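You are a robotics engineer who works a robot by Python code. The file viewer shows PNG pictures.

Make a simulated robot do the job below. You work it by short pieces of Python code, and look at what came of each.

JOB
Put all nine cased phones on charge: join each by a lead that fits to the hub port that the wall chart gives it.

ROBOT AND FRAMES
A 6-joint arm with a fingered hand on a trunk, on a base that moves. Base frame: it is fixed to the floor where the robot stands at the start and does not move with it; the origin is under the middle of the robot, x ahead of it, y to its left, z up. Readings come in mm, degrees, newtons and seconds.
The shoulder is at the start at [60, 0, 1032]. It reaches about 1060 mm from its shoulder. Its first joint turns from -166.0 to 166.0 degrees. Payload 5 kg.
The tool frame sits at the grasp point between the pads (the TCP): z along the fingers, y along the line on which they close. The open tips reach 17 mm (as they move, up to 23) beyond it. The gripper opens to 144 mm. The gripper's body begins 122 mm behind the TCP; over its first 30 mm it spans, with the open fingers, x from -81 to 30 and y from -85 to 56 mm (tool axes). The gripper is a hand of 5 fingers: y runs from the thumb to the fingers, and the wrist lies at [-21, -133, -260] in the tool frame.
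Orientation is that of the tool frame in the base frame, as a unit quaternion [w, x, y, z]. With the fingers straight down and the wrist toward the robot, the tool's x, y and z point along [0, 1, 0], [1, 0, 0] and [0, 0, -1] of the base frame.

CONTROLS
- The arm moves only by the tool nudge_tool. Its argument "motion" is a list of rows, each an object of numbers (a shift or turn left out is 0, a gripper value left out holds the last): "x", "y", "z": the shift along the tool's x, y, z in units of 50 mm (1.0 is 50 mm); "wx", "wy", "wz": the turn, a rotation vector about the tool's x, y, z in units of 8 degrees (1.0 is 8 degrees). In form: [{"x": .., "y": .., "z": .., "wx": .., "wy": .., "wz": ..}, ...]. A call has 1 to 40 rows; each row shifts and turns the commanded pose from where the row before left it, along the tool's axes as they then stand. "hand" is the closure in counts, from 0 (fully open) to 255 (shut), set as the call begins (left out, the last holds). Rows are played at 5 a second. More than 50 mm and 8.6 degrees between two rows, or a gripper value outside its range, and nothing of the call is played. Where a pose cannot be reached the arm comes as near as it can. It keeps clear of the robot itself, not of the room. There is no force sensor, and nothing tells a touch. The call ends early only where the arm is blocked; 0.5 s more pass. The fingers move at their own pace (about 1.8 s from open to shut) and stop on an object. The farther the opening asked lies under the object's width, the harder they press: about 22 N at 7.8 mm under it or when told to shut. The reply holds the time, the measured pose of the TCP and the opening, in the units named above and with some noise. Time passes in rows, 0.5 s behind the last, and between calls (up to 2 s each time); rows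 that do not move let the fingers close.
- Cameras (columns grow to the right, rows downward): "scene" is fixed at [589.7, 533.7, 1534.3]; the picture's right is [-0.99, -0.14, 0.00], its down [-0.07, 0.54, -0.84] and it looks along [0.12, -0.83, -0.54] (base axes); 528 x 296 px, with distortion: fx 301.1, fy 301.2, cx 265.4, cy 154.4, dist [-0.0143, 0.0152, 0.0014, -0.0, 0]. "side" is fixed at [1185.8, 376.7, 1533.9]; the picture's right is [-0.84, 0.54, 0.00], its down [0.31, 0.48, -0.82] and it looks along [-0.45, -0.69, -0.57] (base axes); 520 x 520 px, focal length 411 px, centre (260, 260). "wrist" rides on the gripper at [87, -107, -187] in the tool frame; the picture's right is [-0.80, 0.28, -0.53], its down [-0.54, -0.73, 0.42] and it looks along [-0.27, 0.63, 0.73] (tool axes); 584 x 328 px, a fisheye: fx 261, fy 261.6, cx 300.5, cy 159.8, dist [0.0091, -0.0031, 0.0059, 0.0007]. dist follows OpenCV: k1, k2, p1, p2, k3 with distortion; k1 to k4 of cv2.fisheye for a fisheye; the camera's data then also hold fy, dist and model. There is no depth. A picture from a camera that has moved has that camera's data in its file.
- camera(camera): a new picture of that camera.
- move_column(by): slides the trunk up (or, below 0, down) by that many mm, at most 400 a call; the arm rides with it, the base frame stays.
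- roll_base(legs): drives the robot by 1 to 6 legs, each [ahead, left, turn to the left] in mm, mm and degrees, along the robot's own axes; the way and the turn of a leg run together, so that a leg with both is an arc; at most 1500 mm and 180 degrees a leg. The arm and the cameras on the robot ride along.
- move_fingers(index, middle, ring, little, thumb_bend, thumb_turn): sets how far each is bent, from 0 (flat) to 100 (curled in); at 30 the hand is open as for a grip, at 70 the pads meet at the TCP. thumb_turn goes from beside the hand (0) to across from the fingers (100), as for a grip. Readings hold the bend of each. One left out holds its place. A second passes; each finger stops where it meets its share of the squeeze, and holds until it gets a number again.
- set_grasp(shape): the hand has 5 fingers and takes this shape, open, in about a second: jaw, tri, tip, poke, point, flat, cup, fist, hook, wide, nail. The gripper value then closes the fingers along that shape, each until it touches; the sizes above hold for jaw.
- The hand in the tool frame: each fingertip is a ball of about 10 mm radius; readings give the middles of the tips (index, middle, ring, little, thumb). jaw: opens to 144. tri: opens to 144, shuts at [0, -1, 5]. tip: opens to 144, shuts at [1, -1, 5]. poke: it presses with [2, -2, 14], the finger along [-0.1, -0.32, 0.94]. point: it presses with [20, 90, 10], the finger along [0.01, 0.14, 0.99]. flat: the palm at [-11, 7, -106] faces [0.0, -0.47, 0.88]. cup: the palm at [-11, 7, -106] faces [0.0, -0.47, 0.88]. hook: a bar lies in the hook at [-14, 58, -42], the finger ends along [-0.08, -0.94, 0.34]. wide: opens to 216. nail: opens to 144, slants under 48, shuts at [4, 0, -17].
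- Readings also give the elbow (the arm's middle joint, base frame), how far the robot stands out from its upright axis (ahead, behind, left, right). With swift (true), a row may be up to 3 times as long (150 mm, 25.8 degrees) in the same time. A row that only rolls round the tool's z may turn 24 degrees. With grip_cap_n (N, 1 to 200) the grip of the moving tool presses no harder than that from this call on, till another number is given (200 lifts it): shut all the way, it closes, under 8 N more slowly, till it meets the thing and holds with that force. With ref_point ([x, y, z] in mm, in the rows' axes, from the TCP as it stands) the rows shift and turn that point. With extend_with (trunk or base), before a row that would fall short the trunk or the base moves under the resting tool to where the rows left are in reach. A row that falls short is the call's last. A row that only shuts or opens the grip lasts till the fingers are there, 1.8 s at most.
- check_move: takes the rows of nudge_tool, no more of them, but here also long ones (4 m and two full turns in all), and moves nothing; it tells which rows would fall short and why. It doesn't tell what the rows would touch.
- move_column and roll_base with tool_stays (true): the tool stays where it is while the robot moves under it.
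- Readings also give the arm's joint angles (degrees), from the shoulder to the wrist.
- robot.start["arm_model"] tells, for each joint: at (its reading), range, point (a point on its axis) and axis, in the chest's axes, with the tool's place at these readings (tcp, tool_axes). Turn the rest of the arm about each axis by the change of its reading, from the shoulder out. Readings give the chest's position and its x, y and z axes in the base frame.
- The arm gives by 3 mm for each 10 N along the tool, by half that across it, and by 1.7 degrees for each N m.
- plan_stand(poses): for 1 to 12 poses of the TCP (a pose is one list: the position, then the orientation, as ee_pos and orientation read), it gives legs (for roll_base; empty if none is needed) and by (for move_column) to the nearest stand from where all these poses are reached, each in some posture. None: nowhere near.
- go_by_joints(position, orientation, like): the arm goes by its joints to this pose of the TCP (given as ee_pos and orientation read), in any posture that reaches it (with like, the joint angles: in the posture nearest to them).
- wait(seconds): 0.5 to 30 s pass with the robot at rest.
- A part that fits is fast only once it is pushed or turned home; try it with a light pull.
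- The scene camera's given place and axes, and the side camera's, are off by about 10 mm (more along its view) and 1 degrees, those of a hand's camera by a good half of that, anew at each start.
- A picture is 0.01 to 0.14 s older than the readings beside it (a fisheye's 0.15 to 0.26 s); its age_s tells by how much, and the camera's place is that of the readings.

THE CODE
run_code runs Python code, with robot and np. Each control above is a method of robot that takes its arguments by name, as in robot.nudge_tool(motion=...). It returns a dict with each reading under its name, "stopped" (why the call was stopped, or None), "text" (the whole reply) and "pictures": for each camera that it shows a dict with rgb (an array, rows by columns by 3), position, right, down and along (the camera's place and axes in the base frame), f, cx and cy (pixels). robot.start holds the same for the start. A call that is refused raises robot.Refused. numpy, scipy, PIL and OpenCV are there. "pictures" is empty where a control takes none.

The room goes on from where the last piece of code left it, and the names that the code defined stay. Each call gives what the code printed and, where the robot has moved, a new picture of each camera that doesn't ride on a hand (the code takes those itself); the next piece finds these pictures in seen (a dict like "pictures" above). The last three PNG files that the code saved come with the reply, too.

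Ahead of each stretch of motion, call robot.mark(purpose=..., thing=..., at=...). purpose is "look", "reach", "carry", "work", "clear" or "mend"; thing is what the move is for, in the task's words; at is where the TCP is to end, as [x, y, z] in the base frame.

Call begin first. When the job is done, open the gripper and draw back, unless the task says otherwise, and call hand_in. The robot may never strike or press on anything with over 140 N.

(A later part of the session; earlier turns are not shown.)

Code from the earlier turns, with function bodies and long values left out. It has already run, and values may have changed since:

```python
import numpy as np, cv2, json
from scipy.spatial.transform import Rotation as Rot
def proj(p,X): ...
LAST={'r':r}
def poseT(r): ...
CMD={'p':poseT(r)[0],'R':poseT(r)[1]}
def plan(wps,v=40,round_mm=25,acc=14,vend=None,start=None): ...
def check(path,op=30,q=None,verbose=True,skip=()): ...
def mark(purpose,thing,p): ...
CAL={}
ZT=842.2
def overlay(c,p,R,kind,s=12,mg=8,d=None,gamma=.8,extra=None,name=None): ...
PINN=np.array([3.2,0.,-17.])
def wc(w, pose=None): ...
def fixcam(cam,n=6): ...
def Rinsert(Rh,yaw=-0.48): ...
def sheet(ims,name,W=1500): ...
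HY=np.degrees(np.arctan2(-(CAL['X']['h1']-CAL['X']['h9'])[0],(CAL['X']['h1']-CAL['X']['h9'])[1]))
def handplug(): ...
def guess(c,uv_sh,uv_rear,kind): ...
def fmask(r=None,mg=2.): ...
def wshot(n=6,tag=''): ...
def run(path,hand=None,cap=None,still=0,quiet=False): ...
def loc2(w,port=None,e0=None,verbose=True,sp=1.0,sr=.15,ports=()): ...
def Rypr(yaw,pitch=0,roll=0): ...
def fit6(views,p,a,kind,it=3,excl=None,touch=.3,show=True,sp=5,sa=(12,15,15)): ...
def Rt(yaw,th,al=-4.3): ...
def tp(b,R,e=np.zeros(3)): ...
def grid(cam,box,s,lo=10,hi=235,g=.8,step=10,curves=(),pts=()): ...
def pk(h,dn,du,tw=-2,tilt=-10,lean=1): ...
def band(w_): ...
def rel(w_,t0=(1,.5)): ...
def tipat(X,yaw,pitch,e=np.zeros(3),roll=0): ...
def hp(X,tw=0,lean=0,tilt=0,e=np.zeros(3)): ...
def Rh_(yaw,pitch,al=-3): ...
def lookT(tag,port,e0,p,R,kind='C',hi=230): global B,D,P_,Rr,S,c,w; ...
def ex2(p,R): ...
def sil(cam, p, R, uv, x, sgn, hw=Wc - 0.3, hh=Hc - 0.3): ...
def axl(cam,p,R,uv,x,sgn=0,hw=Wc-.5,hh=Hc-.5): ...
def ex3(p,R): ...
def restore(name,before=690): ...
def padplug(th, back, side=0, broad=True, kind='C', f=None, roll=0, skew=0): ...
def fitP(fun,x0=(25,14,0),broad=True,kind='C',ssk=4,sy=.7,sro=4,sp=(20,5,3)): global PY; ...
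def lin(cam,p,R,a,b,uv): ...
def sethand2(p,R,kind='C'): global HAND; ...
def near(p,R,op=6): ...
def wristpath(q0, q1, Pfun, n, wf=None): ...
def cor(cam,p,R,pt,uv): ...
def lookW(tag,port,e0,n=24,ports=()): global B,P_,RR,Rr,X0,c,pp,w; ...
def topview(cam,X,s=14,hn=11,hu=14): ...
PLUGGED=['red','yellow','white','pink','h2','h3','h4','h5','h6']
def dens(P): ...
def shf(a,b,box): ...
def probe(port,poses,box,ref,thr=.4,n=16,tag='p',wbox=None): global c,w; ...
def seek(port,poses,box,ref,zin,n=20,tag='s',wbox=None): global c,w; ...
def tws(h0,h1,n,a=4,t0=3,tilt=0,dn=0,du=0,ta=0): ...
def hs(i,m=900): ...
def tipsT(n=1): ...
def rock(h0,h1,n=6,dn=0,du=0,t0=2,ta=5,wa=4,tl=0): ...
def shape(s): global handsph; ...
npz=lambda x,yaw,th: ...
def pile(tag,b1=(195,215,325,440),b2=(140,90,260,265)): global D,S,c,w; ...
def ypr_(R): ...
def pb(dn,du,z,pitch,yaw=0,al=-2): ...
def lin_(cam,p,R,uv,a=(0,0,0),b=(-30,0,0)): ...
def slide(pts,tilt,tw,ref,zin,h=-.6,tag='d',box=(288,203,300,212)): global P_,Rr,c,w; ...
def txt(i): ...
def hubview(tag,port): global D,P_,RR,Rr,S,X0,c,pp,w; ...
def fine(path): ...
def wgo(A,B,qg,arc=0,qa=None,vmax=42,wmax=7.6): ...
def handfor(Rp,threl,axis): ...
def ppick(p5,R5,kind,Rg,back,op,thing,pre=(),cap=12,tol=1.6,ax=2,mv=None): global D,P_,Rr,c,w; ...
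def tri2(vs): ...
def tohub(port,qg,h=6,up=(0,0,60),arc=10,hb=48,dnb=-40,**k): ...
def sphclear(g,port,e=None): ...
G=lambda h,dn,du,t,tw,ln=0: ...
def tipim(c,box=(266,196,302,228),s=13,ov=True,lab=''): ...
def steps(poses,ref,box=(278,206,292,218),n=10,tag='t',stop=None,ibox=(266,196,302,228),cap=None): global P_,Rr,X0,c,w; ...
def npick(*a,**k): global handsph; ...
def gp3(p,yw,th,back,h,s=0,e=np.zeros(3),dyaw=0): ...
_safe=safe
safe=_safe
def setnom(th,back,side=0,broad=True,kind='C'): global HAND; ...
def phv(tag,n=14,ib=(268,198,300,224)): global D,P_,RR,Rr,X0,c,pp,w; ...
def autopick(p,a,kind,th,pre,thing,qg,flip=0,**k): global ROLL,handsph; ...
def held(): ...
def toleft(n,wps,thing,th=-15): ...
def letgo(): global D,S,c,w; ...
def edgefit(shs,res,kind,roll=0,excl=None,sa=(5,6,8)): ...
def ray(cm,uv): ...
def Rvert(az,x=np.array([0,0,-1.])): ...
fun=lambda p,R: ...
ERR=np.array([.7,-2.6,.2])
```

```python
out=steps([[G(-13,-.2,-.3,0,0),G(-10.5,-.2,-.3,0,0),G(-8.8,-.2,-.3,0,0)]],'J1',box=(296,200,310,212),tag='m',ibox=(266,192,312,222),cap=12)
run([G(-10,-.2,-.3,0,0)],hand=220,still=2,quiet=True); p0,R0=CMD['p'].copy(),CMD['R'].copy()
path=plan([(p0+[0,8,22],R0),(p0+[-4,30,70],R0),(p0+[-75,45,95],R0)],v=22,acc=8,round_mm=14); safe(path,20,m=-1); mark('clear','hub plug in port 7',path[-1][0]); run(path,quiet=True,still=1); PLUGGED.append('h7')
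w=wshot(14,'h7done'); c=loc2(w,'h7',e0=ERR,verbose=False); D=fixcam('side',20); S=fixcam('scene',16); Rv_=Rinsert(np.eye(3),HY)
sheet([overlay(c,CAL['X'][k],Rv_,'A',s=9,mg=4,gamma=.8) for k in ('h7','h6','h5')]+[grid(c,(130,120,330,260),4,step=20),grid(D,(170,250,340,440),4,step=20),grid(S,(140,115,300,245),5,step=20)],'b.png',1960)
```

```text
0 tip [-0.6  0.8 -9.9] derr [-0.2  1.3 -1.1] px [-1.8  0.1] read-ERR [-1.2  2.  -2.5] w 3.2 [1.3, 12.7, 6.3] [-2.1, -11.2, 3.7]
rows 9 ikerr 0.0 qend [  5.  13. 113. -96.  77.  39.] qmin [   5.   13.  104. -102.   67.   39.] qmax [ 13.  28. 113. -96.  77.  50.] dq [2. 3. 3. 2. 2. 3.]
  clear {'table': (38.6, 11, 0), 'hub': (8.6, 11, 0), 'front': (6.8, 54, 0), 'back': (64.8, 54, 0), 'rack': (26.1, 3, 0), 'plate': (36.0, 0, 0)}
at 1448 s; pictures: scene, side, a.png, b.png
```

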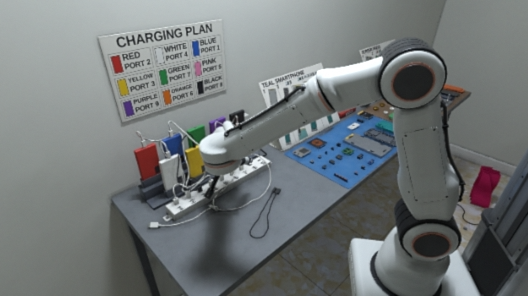

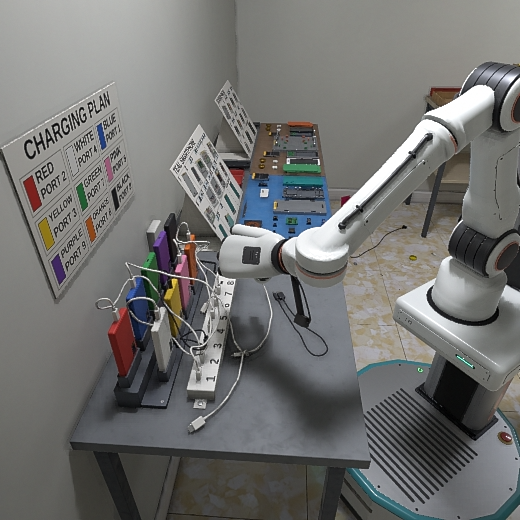

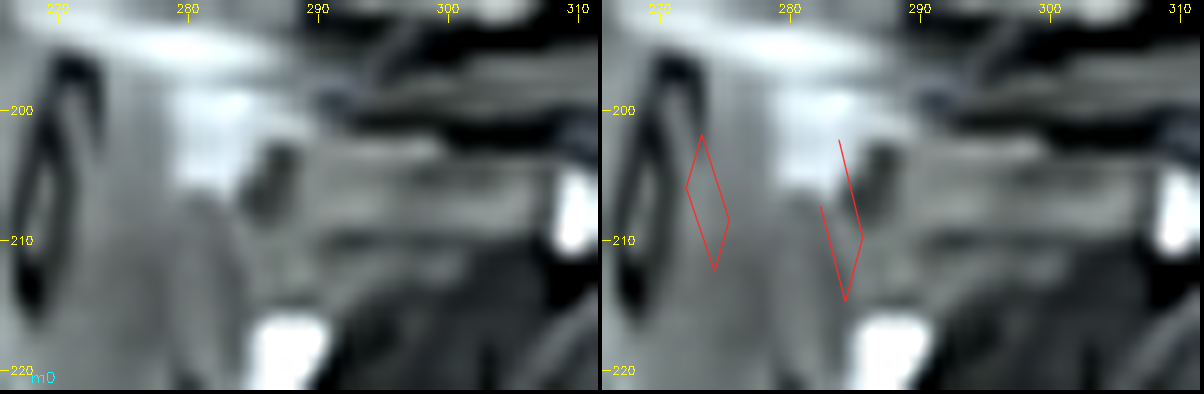

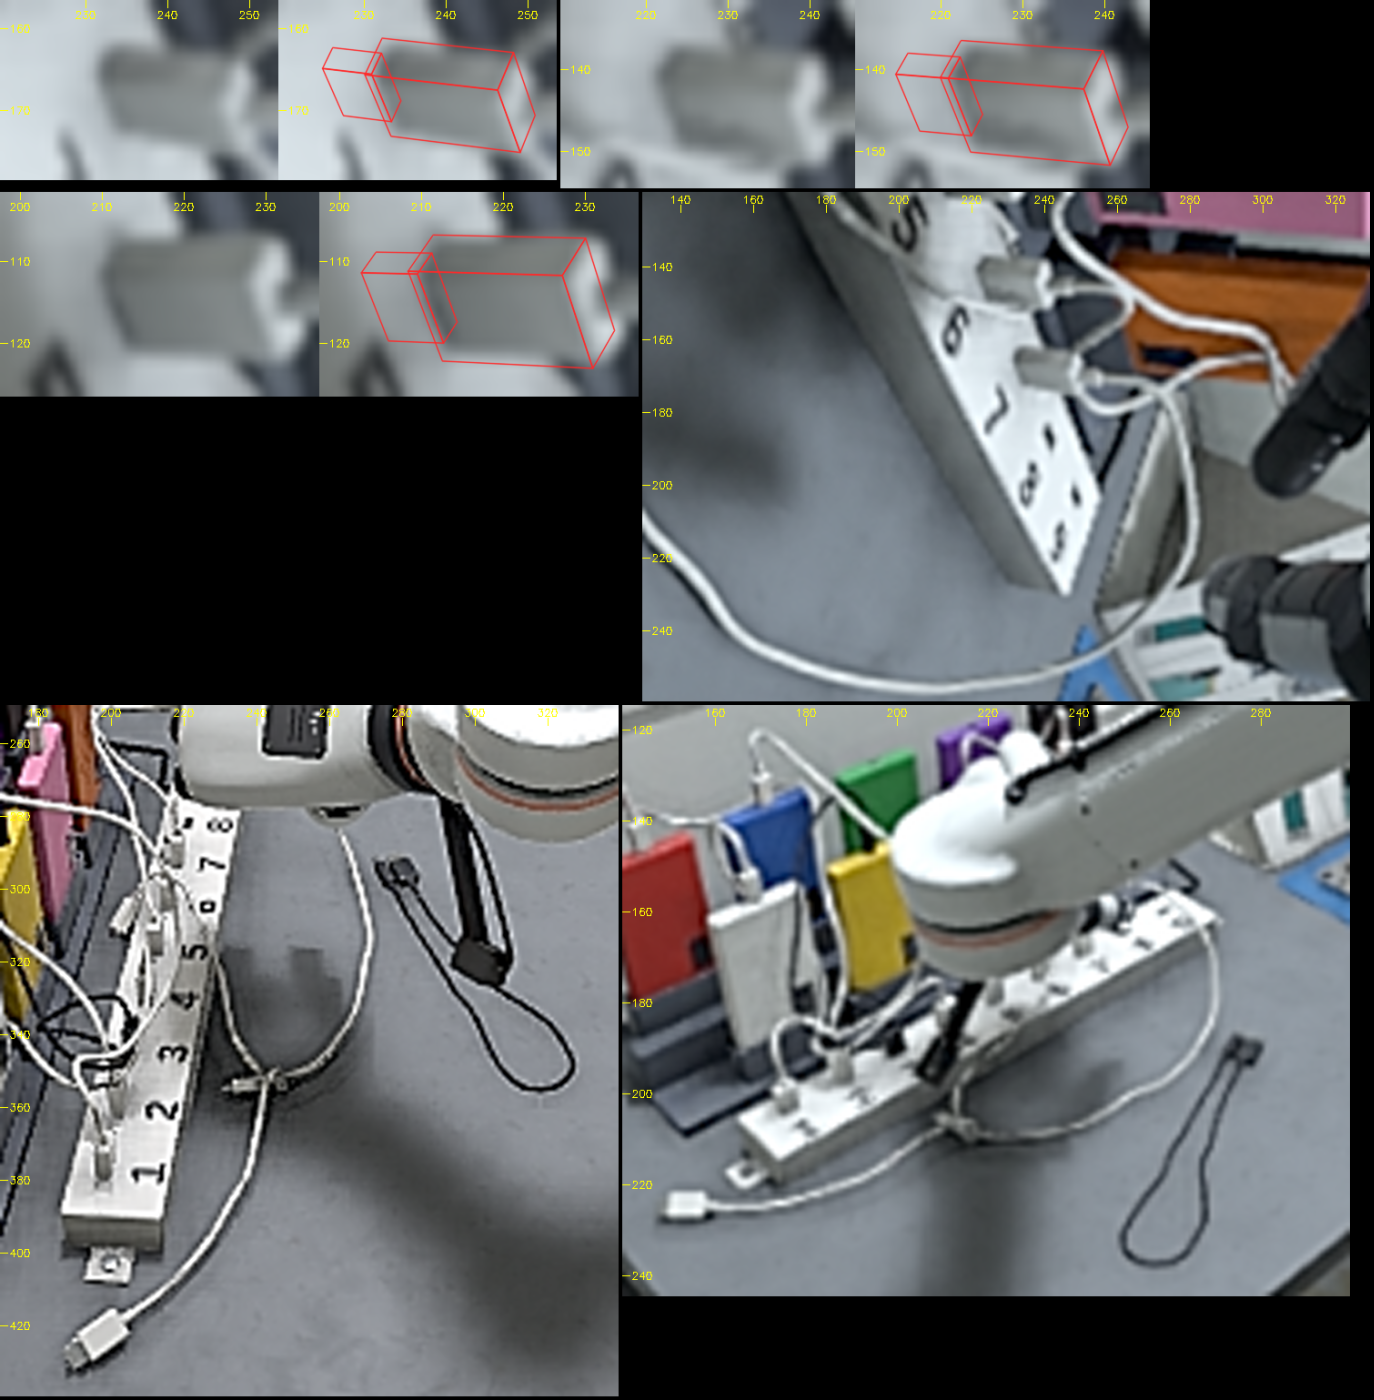

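```python
def tofront(u,wps,thing,yaw=180,n=499,th=-15):
    path=fine(plan([(CMD['p']+[0,0,18],CMD['R'])]+wps+[npz([n+35,u,ZT+32],yaw,th/3),npz([n,u,ZT+2],yaw,th)],v=24,acc=8,vend=4,round_mm=14)); safe(path,12,m=-3); mark('carry',thing,path[-1][0]); run(path,cap=8,still=1,quiet=True); print('sep',held())
def letgo2(yaw=180):
    global w,c,D,S
    n0=CMD['p']+CMD['R']@PINN; run([],hand=200,still=1,quiet=True)
    path=plan([(CMD['p']+[4,0,48],Rt(yaw,10,2.5))],v=20,acc=10); mark('clear','plug at the table edge',path[-1][0]); run(path,quiet=True); shape('tip'); run([],hand=205,quiet=True,still=1)
    w=wshot(12,'E0'); c=wc(w); D=fixcam('side',14); S=fixcam('scene',10); X=np.array([[507,n0[1],ZT-15]]); x,y=proj(D,X)[0].astype(int); x2,y2=proj(S,X)[0].astype(int)
    sheet([grid(c,(245,185,325,255),9,g=.7),grid(D,(x-25,y-25,x+25,y+25),10),grid(S,(x2-25,y2-25,x2+25,min(296,y2+25)),10),grid(D,(180,250,380,420),4,step=20),grid(S,(190,130,330,260),5,step=20)],'a.png',1960)
p,yw=guess(D,(193.5,427),(202.5,418.5),'A'); p,a=fit6([D,S],p,[yw,0,0],'A',touch=.1,show=False,sa=(12,3,3))
p,a=autopick(p,a,'A',0,[(CMD['p']+[-30,20,10],CMD['R'])],'hub plug of the white lead for the black phone',(0,35,85,-70,75,85),sh=True,arc=50)
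if held()>26:
    tofront(300,[npz([800,540,ZT+75],85,0),npz([690,460,ZT+80],130,0),npz([590,350,ZT+65],165,0)],'hub plug for the black phone over the table edge',yaw=172)
    if held()>26: letgo2(172)
    else: pile('q',b1=(180,240,380,440),b2=(140,130,330,280))
```

```text
fit6 [862.  569.8 850.6] h 8.4 ypr [ 47.1  -1.8 -35. ] rms 12.2 low -0.0
dyaw 24 roll -6.5 0.6
rows 16 ikerr 0.0 qend [ -5.  38.  89. -71.  53.  86.] qmin [ -5.  10.  89. -96.  53.  38.] qmax [  4.  38. 115. -70.  81.  86.] dq [2. 5. 3. 3. 3. 6.]
  clear {'table': (-6.5, 11, 15), 'hub': (0.6, 32, 15), 'front': (42.7, 6, 11), 'rack': (8.2, 6, 15), 'plate': (10.7, 2, 15)}
Traceback (most recent call last):
  File "code826", line 8, in autopick
    try: return npick(p,a,kind,th,pre,thing,qg=qg,dyaw=flip+dy,**k)
                ~~~~~^^^^^^^^^^^^^^^^^^^^^^^^^^^^^^^^^^^^^^^^^^^^^^
  File "code811", line 8, in npick
    handsph=handsph_nail; return _np(*a,**k)
                                 ~~~^^^^^^^^
  File "code794", line 19, in npick
    path=fine(path); safe(path+[g])
                     ~~~~^^^^^^^^^^
  File "code812", line 11, in safe
    assert e_<1 and dq<36 and all(x[0]>m for k,x in wo.items() if k not in skip),(e_,dq); return qs
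           ^^^^^^^^^^^^^^^^^^^^^^^^^^^^^^^^^^^^^^^^^^^^^^^^^^^^^^^^^^^^^^^^^^^^^
AssertionError: (np.float64(0.04304982488390432), np.float64(5.597550922973184))
at 1448 s; pictures: none, as the robot has not moved
```

```python
p,yw=guess(D,(193.5,427),(202.5,418.5),'A'); p,a=fit6([D],p,[yw,0,0],'A',touch=.1,show=False,sa=(12,2,2)); sheet([overlay(x,p,Rypr(*a),'A',s=16,mg=8) for x in (D,S)],'b.png',1960)
for th in (0,-8):
  for dy in (0,12,24):
    for ROLL in (0,-4):
        wo=check([gp3(p,a[0],th,13,7.6,dyaw=dy)],26,q=np.array([-5,38,89,-71,53,86.]),verbose=False)[1]; print(th,dy,ROLL,wo['hub'][:2],wo['rack'][0],wo['plate'][0],end=' | ')
ROLL=0
```

```text
fit6 [862.1 569.7 850.4] h 8.2 ypr [ 46.6  -1.2 -35.3] rms 13.3 low -0.0
0 0 0 (-8.2, 21) 17.9 7.2 | 0 0 -4 (-5.3, 21) 19.6 10.1 | 0 12 0 (-4.1, 21) 10.0 3.9 | 0 12 -4 (-2.1, 21) 12.0 7.2 | 0 24 0 (-3.4, 32) 4.5 5.0 | 0 24 -4 (-0.9, 32) 6.7 8.0 | -8 0 0 (-3.9, 21) 14.0 6.5 | -8 0 -4 (-0.6, 21) 16.2 9.3 | -8 12 0 (0.0, 21) 7.8 3.8 | -8 12 -4 (2.8, 21) 9.4 7.1 | -8 24 0 (3.6, 32) 4.3 6.1 | -8 24 -4 (6.0, 32) 6.6 8.8 |
at 1448 s; pictures: b.png
```

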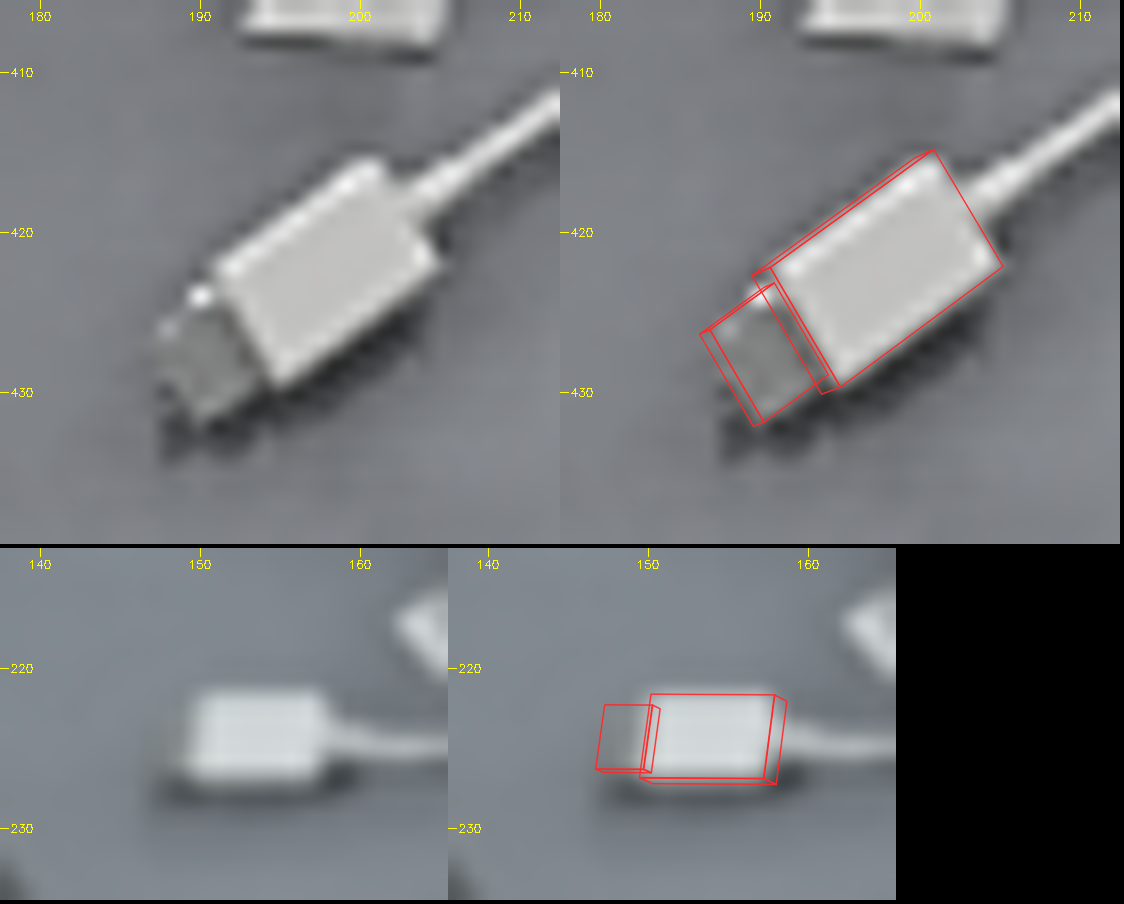

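```python
ROLL=-6
try: p,a=npick(p,a,'A',-8,[(CMD['p']+[-30,20,10],CMD['R'])],'hub plug of the white lead for the black phone',qg=(-5,38,89,-71,53,86),dyaw=9,sh=True,arc=50)
finally: ROLL=0
if held()>21:
    tofront(300,[npz([800,540,ZT+75],85,0),npz([690,460,ZT+80],130,0),npz([590,350,ZT+65],165,0)],'hub plug for the black phone over the table edge',yaw=172)
    if held()>21: letgo2(172)
    else: pile('q',b1=(180,240,380,440),b2=(140,130,330,280))
```

```text
rows 16 ikerr 0.0 qend [ -7.  48.  70. -71.  81.  74.] qmin [ -7.  11.  70. -96.  78.  38.] qmax [  4.  48. 115. -71.  82.  74.] dq [2. 5. 5. 3. 2. 4.]
  clear {'table': (-6.4, 11, 15), 'hub': (3.3, 21, 15), 'front': (43.5, 6, 11), 'rack': (11.8, 6, 15), 'plate': (9.6, 2, 15)}
[-2.9 -1.3 -1.7] 27.0
fit6 [862.8 570.9 849.9] h 7.7 ypr [ 43.8   2.5 -34.8] rms 5.7 low 0.0
12.5 [4.1, 14.0, -15.9] [1.5, -19.2, -18.5]
rows 36 ikerr 214.0 qend [  42.  -32.  147.   41.   54. -145.] qmin [  -7.  -32.   66.  -71.   18. -145.] qmax [ 42.  50. 147.  42.  85.  72.] dq [ 3.  6.  6. 12.  6. 17.]
  clear {'table': (2.1, 11, 0), 'hub': (10.4, 21, 0), 'front': (53.2, 6, 0), 'rack': (10.8, 6, 0), 'plate': (16.9, 1, 0)}
Traceback (most recent call last):
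  File "code846", line 5, in <module>
    tofront(300,[npz([800,540,ZT+75],85,0),npz([690,460,ZT+80],130,0),npz([590,350,ZT+65],165,0)],'hub plug for the black phone over the table edge',yaw=172)
    ~~~~~~~^^^^^^^^^^^^^^^^^^^^^^^^^^^^^^^^^^^^^^^^^^^^^^^^^^^^^^^^^^^^^^^^^^^^^^^^^^^^^^^^^^^^^^^^^^^^^^^^^^^^^^^^^^^^^^^^^^^^^^^^^^^^^^^^^^^^^^^^^^^^^^^^^^
  File "code844", line 2, in tofront
    path=fine(plan([(CMD['p']+[0,0,18],CMD['R'])]+wps+[npz([n+35,u,ZT+32],yaw,th/3),npz([n,u,ZT+2],yaw,th)],v=24,acc=8,vend=4,round_mm=14)); safe(path,12,m=-3); mark('carry',thing,path[-1][0]); run(path,cap=8,still=1,quiet=True); print('sep',held())
                                                                                                                                             ~~~~^^^^^^^^^^^^^^
  File "code812", line 11, in safe
    assert e_<1 and dq<36 and all(x[0]>m for k,x in wo.items() if k not in skip),(e_,dq); return qs
           ^^^^^^^^^^^^^^^^^^^^^^^^^^^^^^^^^^^^^^^^^^^^^^^^^^^^^^^^^^^^^^^^^^^^^
AssertionError: (np.float64(213.9540226611209), np.float64(16.552300075717962))
at 1456 s; pictures: scene, side, p.png
```

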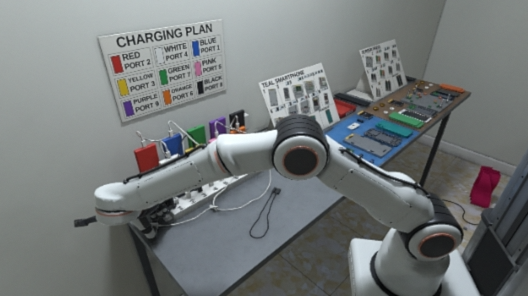

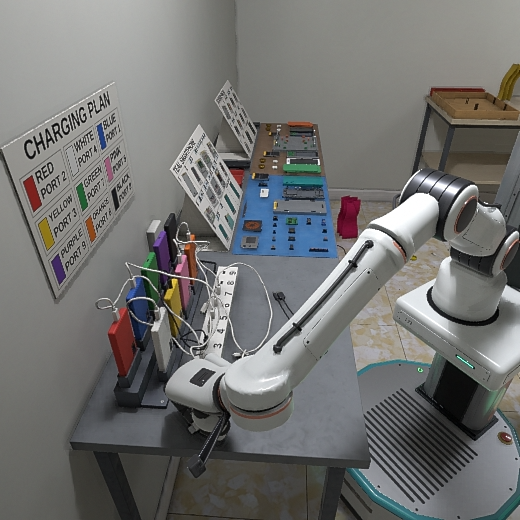

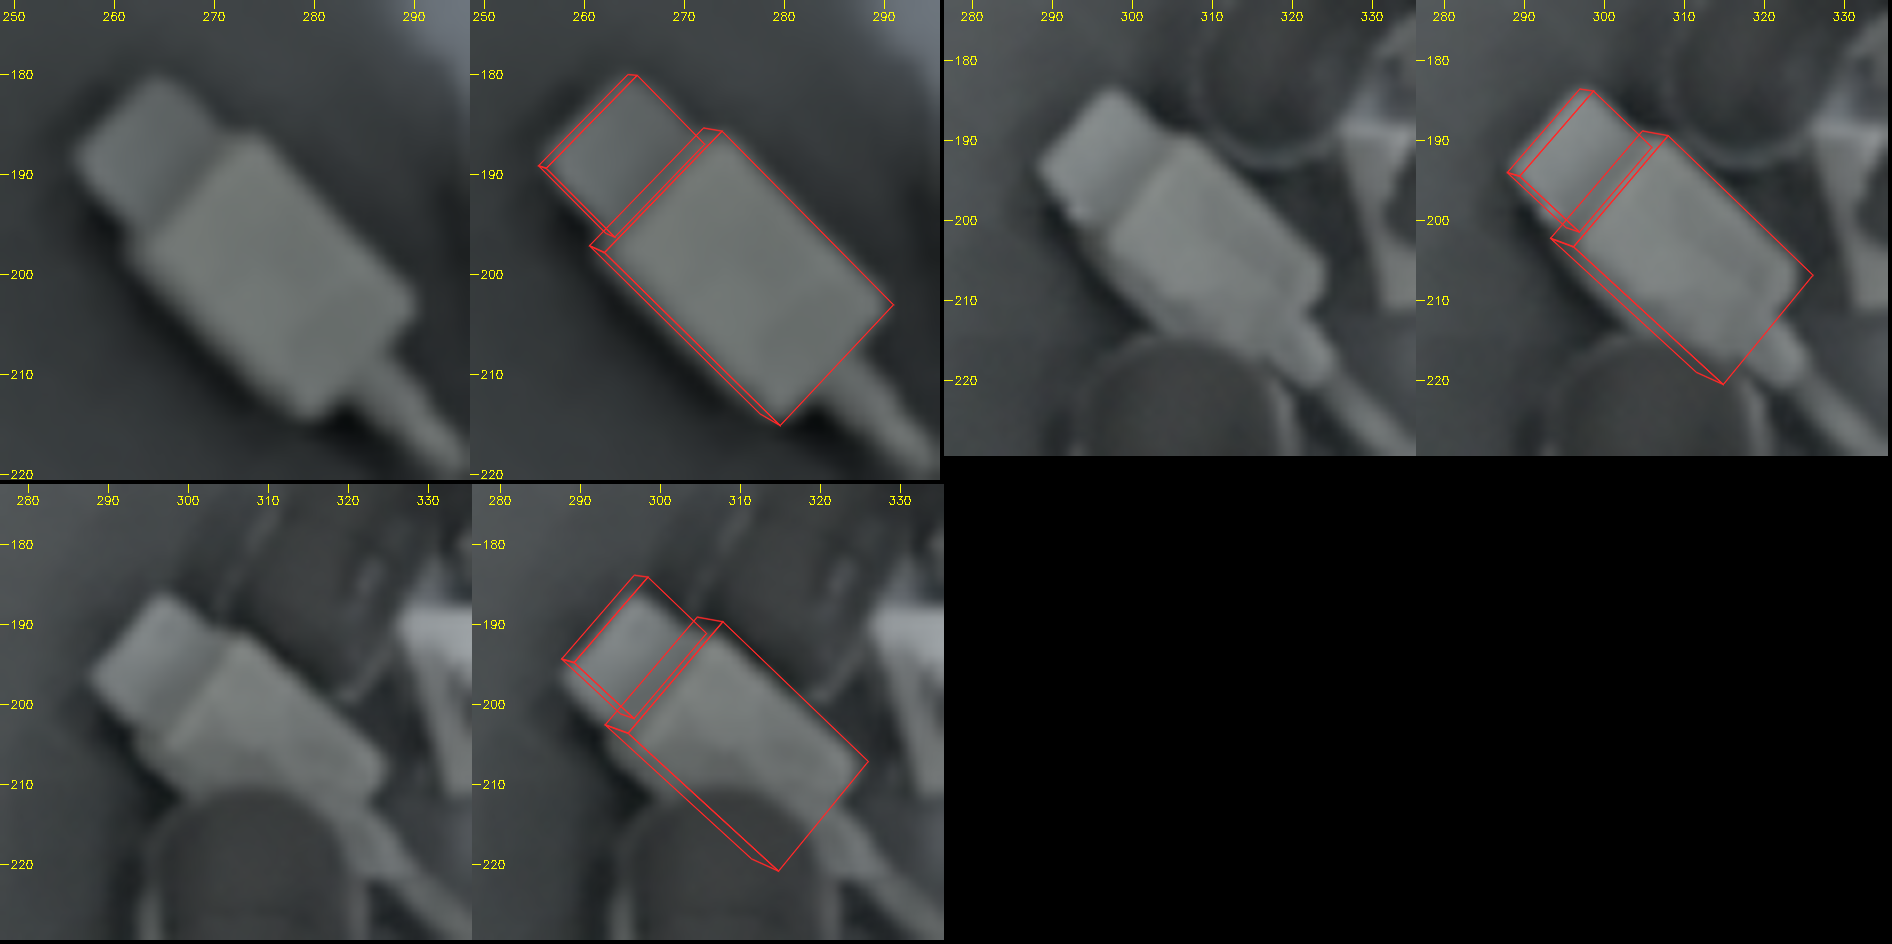

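```python
def tofront(u,wps,thing,yaw=180,n=499,th=14):
    path=fine(plan([(CMD['p']+[0,0,18],CMD['R'])]+wps+[npz([n+35,u,ZT+32],yaw,th),npz([n,u,ZT+7],yaw,th)],v=26,acc=8,vend=4,round_mm=14)); safe(path,12,m=-3); mark('carry',thing,path[-1][0]); run(path,cap=8,still=1,quiet=True); print('sep',held())
def letgo2(yaw=180):
    global w,c,D,S
    n0=CMD['p']+CMD['R']@PINN; run([],hand=200,still=1,quiet=True)
    path=plan([(CMD['p']+[10,0,42],Rt(yaw,18,2.5))],v=20,acc=10); mark('clear','plug at the table edge',path[-1][0]); run(path,quiet=True); shape('tip'); run([],hand=205,quiet=True,still=1)
    w=wshot(12,'E0'); c=wc(w); D=fixcam('side',14); S=fixcam('scene',10); X=np.array([[507,n0[1],ZT-15]]); x,y=proj(D,X)[0].astype(int); x2,y2=proj(S,X)[0].astype(int)
    sheet([grid(c,(245,185,325,255),9,g=.7),grid(D,(x-25,y-25,x+25,y+25),10),grid(S,(x2-25,y2-25,x2+25,min(296,y2+25)),10),grid(D,(180,250,380,420),4,step=20),grid(S,(190,130,330,260),5,step=20)],'a.png',1960)
tofront(305,[npz([800,540,ZT+75],85,0),npz([690,460,ZT+80],130,6),npz([590,355,ZT+65],165,12)],'hub plug for the black phone over the table edge',yaw=172)
if held()>21: letgo2(172)
else: pile('q',b1=(180,240,380,440),b2=(140,130,330,280))
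```

```text
rows 34 ikerr 0.0 qend [  42.    0.  143.   27.   68. -134.] qmin [  -7.    0.   66.  -71.   19. -134.] qmax [ 42.  50. 143.  41.  85.  72.] dq [ 3.  4.  6. 15.  6. 19.]
  clear {'table': (2.0, 11, 0), 'hub': (10.3, 21, 0), 'front': (53.2, 6, 0), 'rack': (10.7, 6, 0), 'plate': (16.8, 1, 0)}
sep 26.4
at 1471 s; pictures: scene, side, a.png
```

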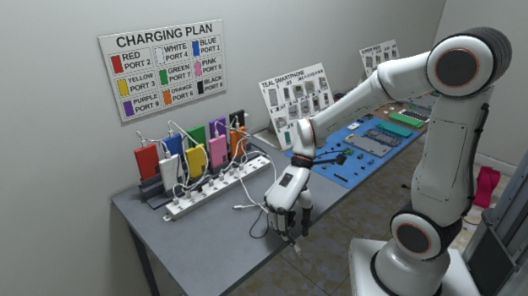

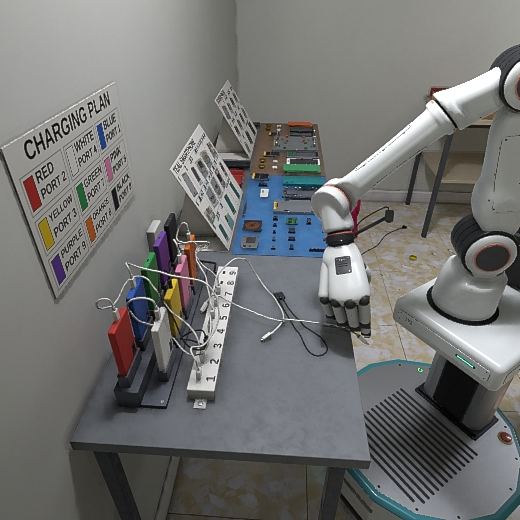

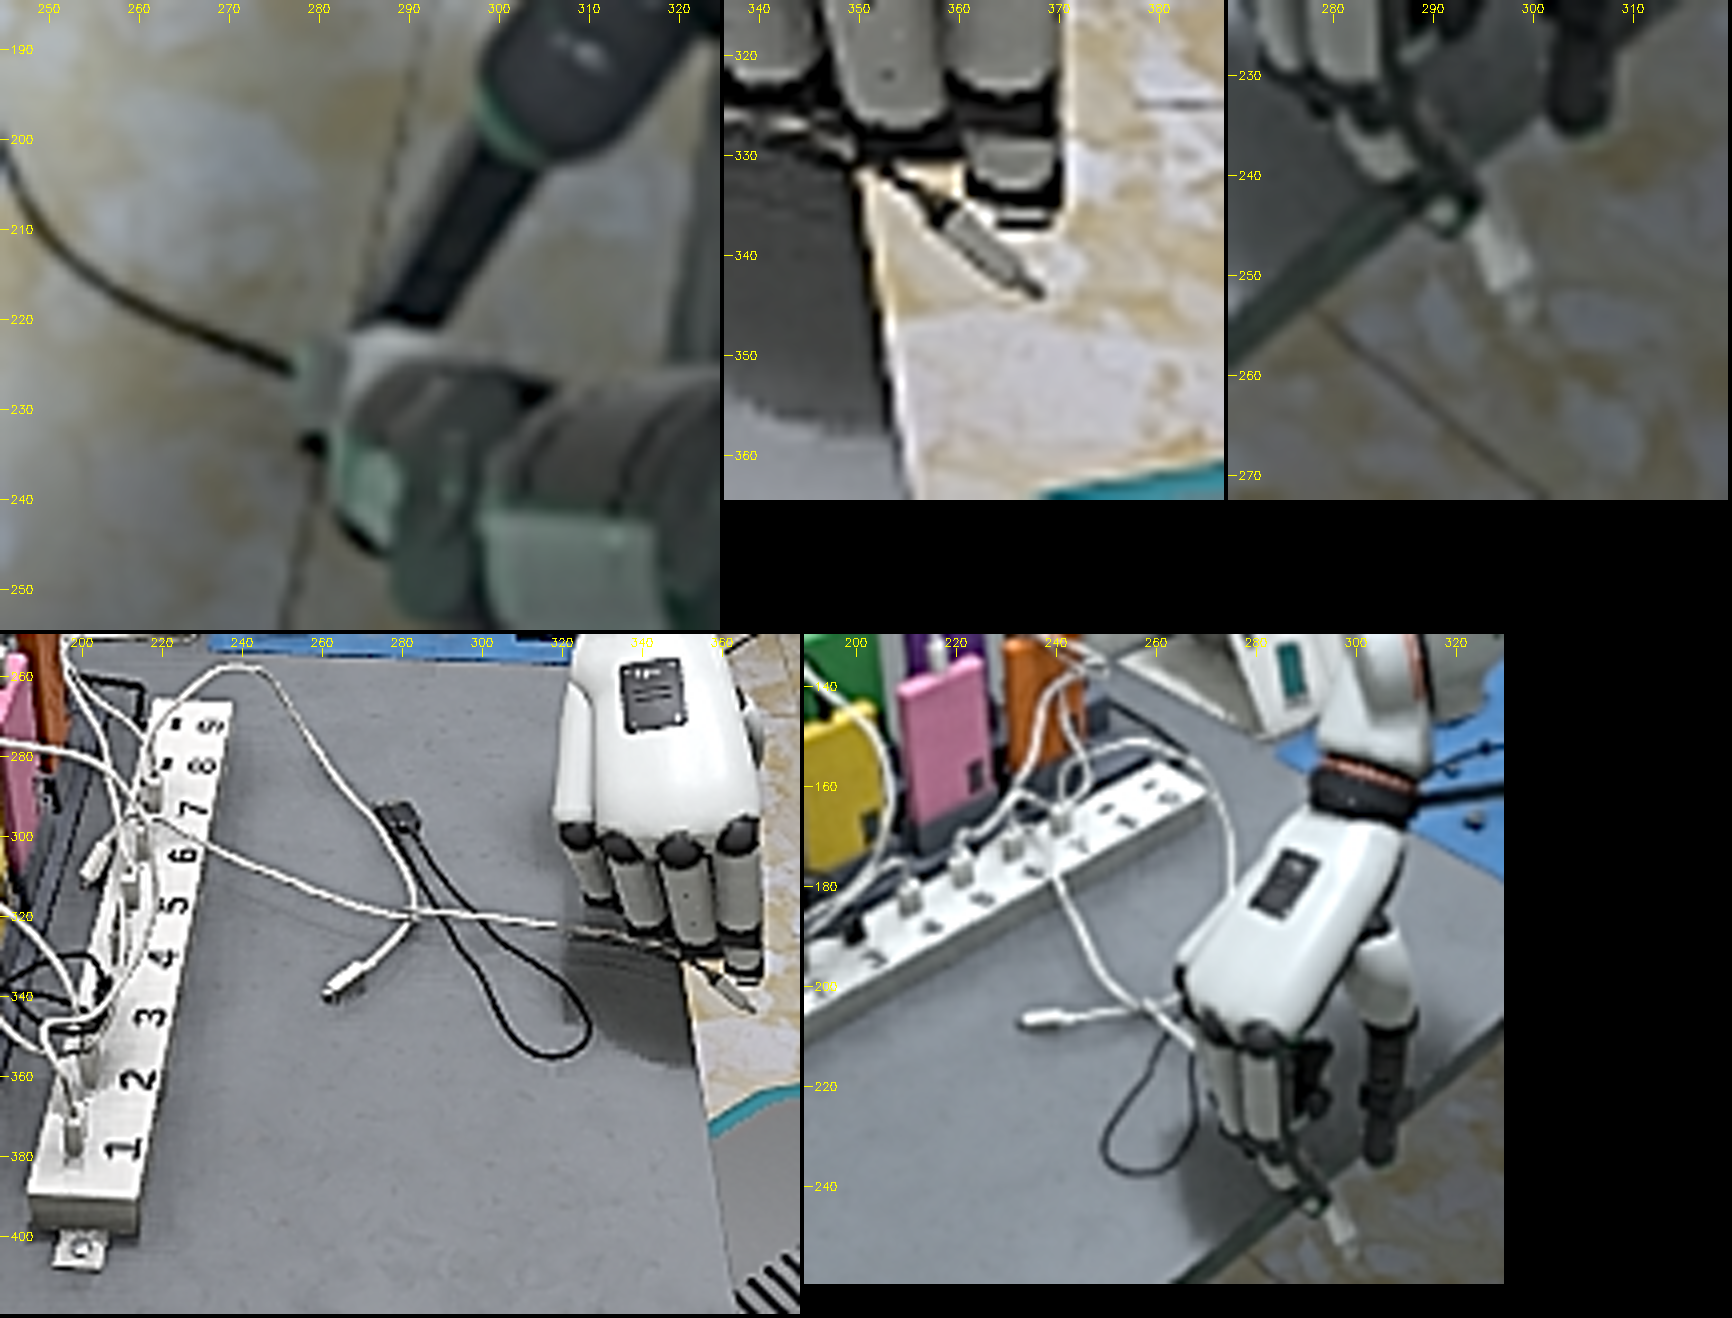

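```python
sh_=tri2([(c,(284.5,227.5)),(D,(365.2,341.6)),(S,(298,250.3))]); re_=tri2([(D,(358.3,335.6)),(S,(294.3,242.3))]); d=sh_-re_
a0=[np.degrees(np.arctan2(d[1],d[0])),np.degrees(np.arctan2(-d[2],np.hypot(*d[:2]))),-45]; print(a0,np.linalg.norm(d))
p5,a5=fit6([c,D,S],sh_,a0,'A',excl=fmask(),touch=1e3,show=False,sp=1.5,sa=(6,6,12)); R5=Rypr(*a5)
sheet([overlay(x,p5,R5,'A',s=s_,mg=5) for x,s_ in ((c,12),(D,18),(S,18))],'a.png',1960)
for nm,ax in (('broad',R5[:,2]*np.sign(R5[1,2])),('narrow',R5[:,1]*np.sign(R5[1,1]))):
  print(nm,ax.round(2))
  for thr in (55,45):
    for dr in ((0,-12,-22) if nm=='broad' else (0,12)):
      Rg=handfor(R5,thr,Rot.from_rotvec(np.radians(dr)*R5[:,0]).apply(ax)); g=tp(p5-R5[:,0]*15,Rg); e_,wo,qs=check([g],18,verbose=False); print(thr,dr,round(e_),int(qs[0][2]),wo['table'][:2],end=' | ')
  print()
```

```text
tri [500.  301.5 819.7] [ 0.1  0.  -0.  -0.3 -0.   0.4]
tri [518.5 298.7 836.1] [-0.1 -0.4 -0.2  0.5]
[np.float64(171.32759320983172), np.float64(41.22746886382389), -45] 24.803253166878385
fit6 [500.8 301.2 818.8] h -23.4 ypr [165.5  38.4 -39.5] rms 16.7 low -33.3
broad [ 0.62  0.5  -0.6 ]
55 0 0 140 (-12.0, 21) | 55 -12 0 143 (-11.0, 3) | 55 -22 0 145 (-9.4, 3) | 45 0 0 141 (-11.0, 3) | 45 -12 0 146 (-9.2, 3) | 45 -22 31 147 (-5.6, 3) | 
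narrow [-0.19  0.85  0.5 ]
55 0 63 129 (1.3, 15) | 55 12 0 134 (9.2, 14) | 45 0 106 135 (8.6, 15) | 45 12 36 141 (13.9, 14) |
at 1471 s; pictures: a.png
```

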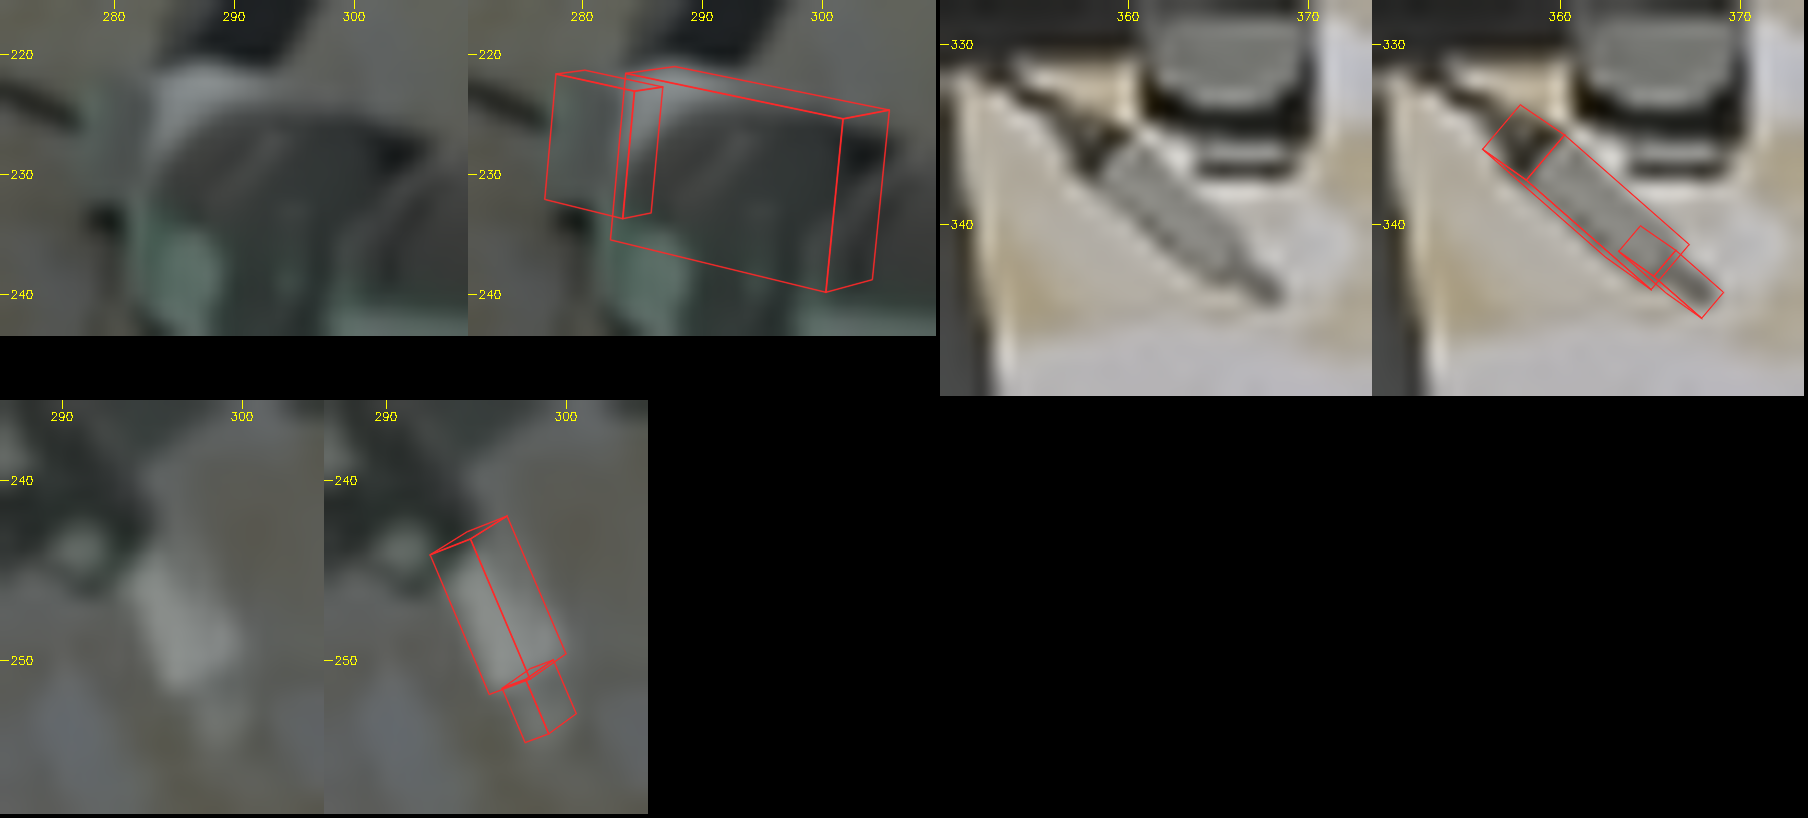

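```python
def bsearch(p5,R5,back,thrs=(55,50,45,40),drs=(0,-8,-15,-22,-28),sks=(0,8,15,22),lim=-2.5):
    ax=R5[:,2]*np.sign(R5[1,2]); out=[]
    for thr in thrs:
      for dr in drs:
        for sk in sks:
            Q=Rot.from_rotvec(np.radians(dr)*R5[:,0]).as_matrix(); wv=np.cross(R5[:,0],Q@ax); Q2=Rot.from_rotvec(np.radians(-sk)*wv).as_matrix()
            Rg=Q2@handfor(R5,thr,Q@ax); e_,wo,qs=check([tp(p5-R5[:,0]*back,Rg)],16,verbose=False)
            if e_<.5 and wo['table'][0]>lim and qs[0][2]<146 and abs(qs[0][5])<168: out.append(((dr/12)**2+(sk/14)**2+((55-thr)/9)**2,thr,dr,sk,wo['table'][0],Rg))
    out.sort(key=lambda x:x[0]); print([np.round(o[:5],1).tolist() for o in out[:5]]); return out
p5=p5+[0,.3,.3]; R5=Rypr(168,39,-42); out=bsearch(p5,R5,15)
if out and out[0][0]<8:
    def safe(path,op=21,m=1,skip=('table',)): return _safe(path,min(op,18),-4.5,skip)
    try: ppick(p5,R5,'A',out[0][5],15,214,'hub plug of the white lead for the black phone',ax=1,cap=12)
    finally: safe=_safe
    P_,Rr=c['pose']; setnom(out[0][1],15,0,True,'A'); ph,Rh=handplug(); sheet([overlay(c,P_+Rr@ph,Rr@Rh,'A',s=14,mg=6)],'a.png')
```

```text
[[4.9, 45.0, -22.0, 8.0, -1.5], [6.1, 50.0, -28.0, 8.0, -0.5], [7.0, 45.0, -28.0, 8.0, 1.8], [9.4, 40.0, -28.0, 15.0, -0.1]]
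rows 12 ikerr 0.0 qend [ 24.  -9. 145.  12.  45. -78.] qmin [  23.  -11.  137.   10.   45. -124.] qmax [ 40.  -2. 145.  19.  76. -77.] dq [2. 2. 1. 3. 4. 7.]
  clear {'table': (-2.5, 3, 10)}
err [-3.8 -1.6  1.2] balls [[-12.1, -10.1, -17.1], [-15.3, 6.3, 22.9]]
2.4 [1.7 9.4 6. ] [  0.2 -15.6   4.7] [[-12.9, -1.2, -9.0], [-16.2, 8.8, 13.8]]
at 1477 s; pictures: scene, side, p.png, a.png
```

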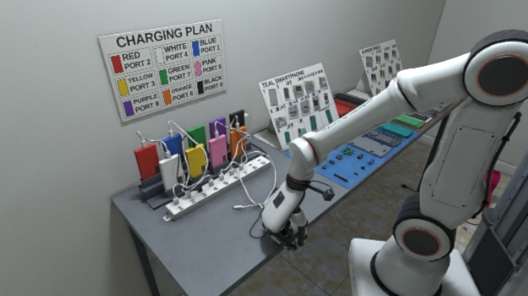

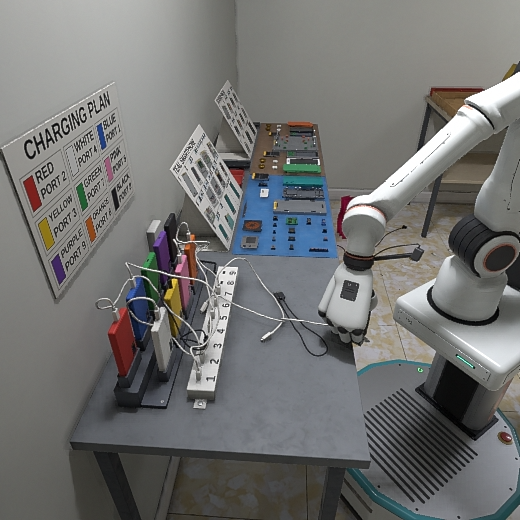

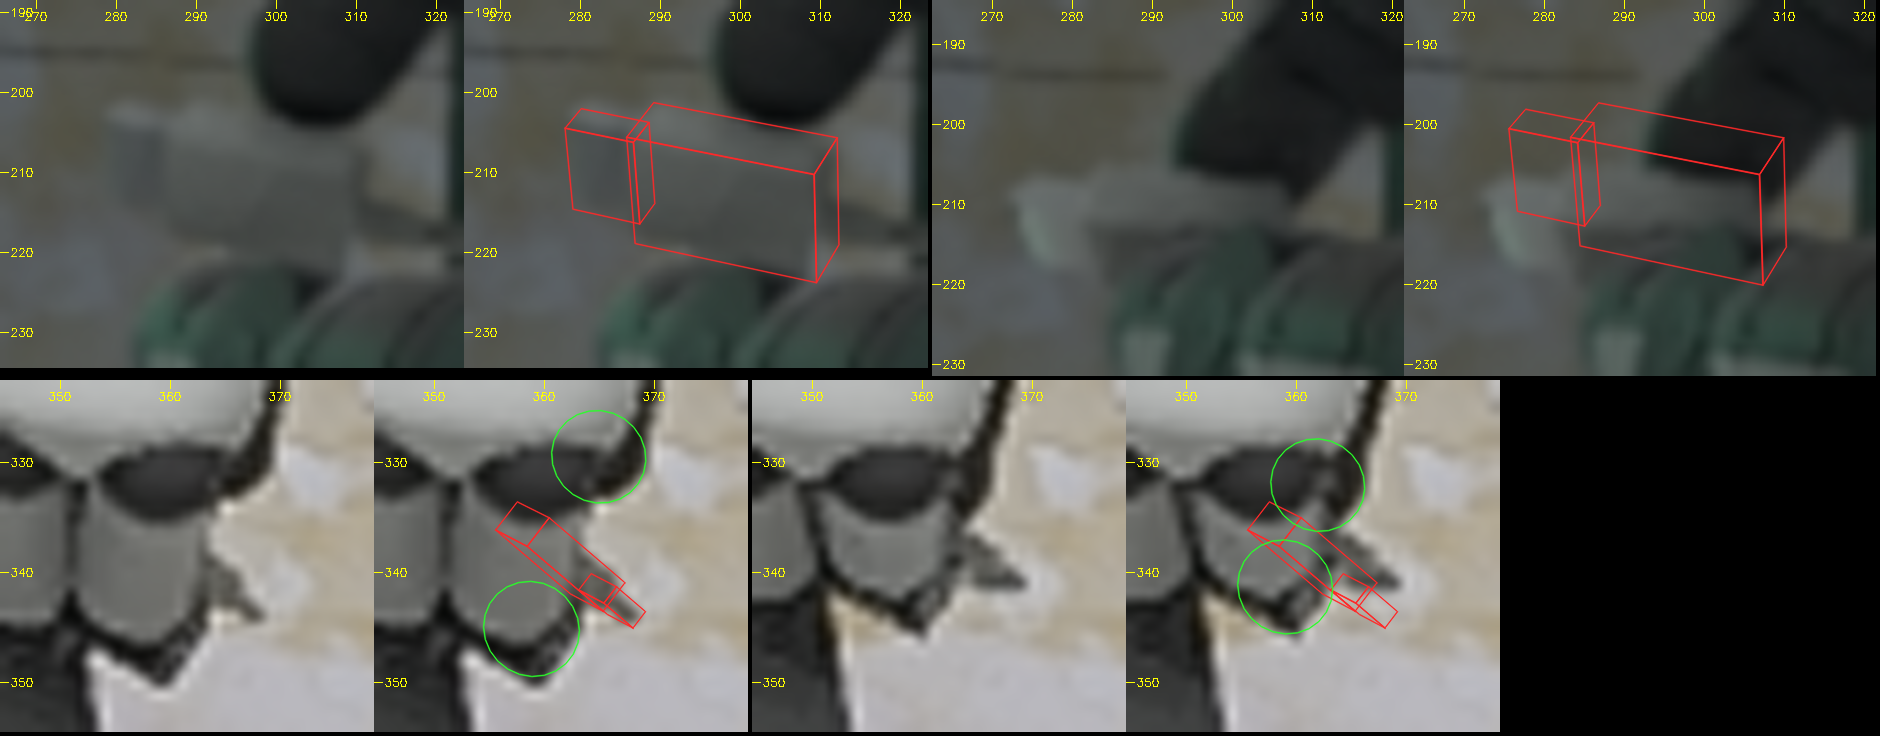

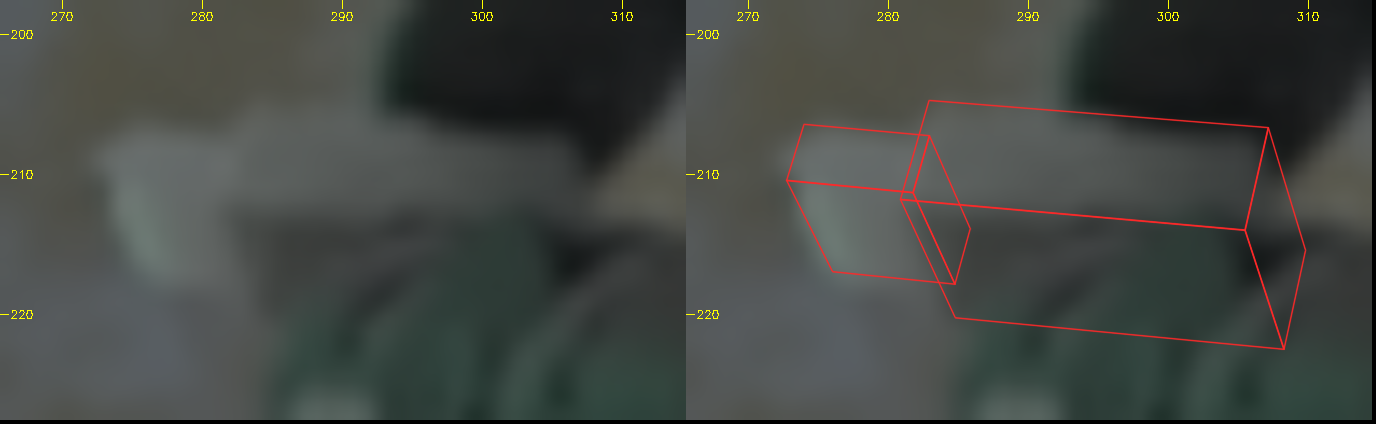

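```python
setnom(47,15,0,True,'A'); R0=Rt(172,28,2.5); ims=[]; mark('carry','white lead for the black phone, out from behind the hub',tp([440,270,1170],R0)[0])
for X in ([480,290,1010],[452,275,1080],[440,265,1150]):
    path=fine(plan([tp(X,R0)],v=30 if X[2]<1020 else 16,acc=9)); safe(path,4,m=-4); run(path,quiet=True); D=fixcam('side',6); S=fixcam('scene',6); ims+=[grid(D,(190,260,290,340),6,step=20)]; print(held(),(poseT(LAST['r'])[0]-CMD['p']).round(1))
    if held()<23.3: break
w=wshot(6,'K1'); c=wc(w); sheet(ims+[grid(S,(200,130,330,230),6,step=20),grid(c,(265,195,320,230),9)],'a.png',1960)
```

```text
rows 9 ikerr 0.0 qend [  43.  -10.  126.    0.  110. -123.] qmin [  25.  -12.  126.    0.   48. -123.] qmax [ 43. -10. 144.  12. 110. -81.] dq [ 3.  1.  3.  3. 10.  7.]
  clear {'table': (3.7, 3, 0)}
24.700000000000003 [ 0.  -2.   0.7]
rows 6 ikerr 0.0 qend [  46.  -17.  123.   -9.  126. -128.] qmin [  43.  -17.  123.   -9.  111. -128.] qmax [  46.  -11.  126.   -1.  126. -123.] dq [1. 2. 1. 2. 3. 1.]
  clear {}
24.700000000000003 [ 0.1 -1.6  1.6]
rows 6 ikerr 0.0 qend [  48.  -20.  115.  -21.  143. -135.] qmin [  46.  -20.  115.  -21.  127. -135.] qmax [  48.  -18.  122.  -11.  143. -128.] dq [0. 1. 2. 2. 4. 2.]
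  clear {}
24.700000000000003 [ 0.3 -1.   1.3]
at 1484 s; pictures: scene, side, a.png
```

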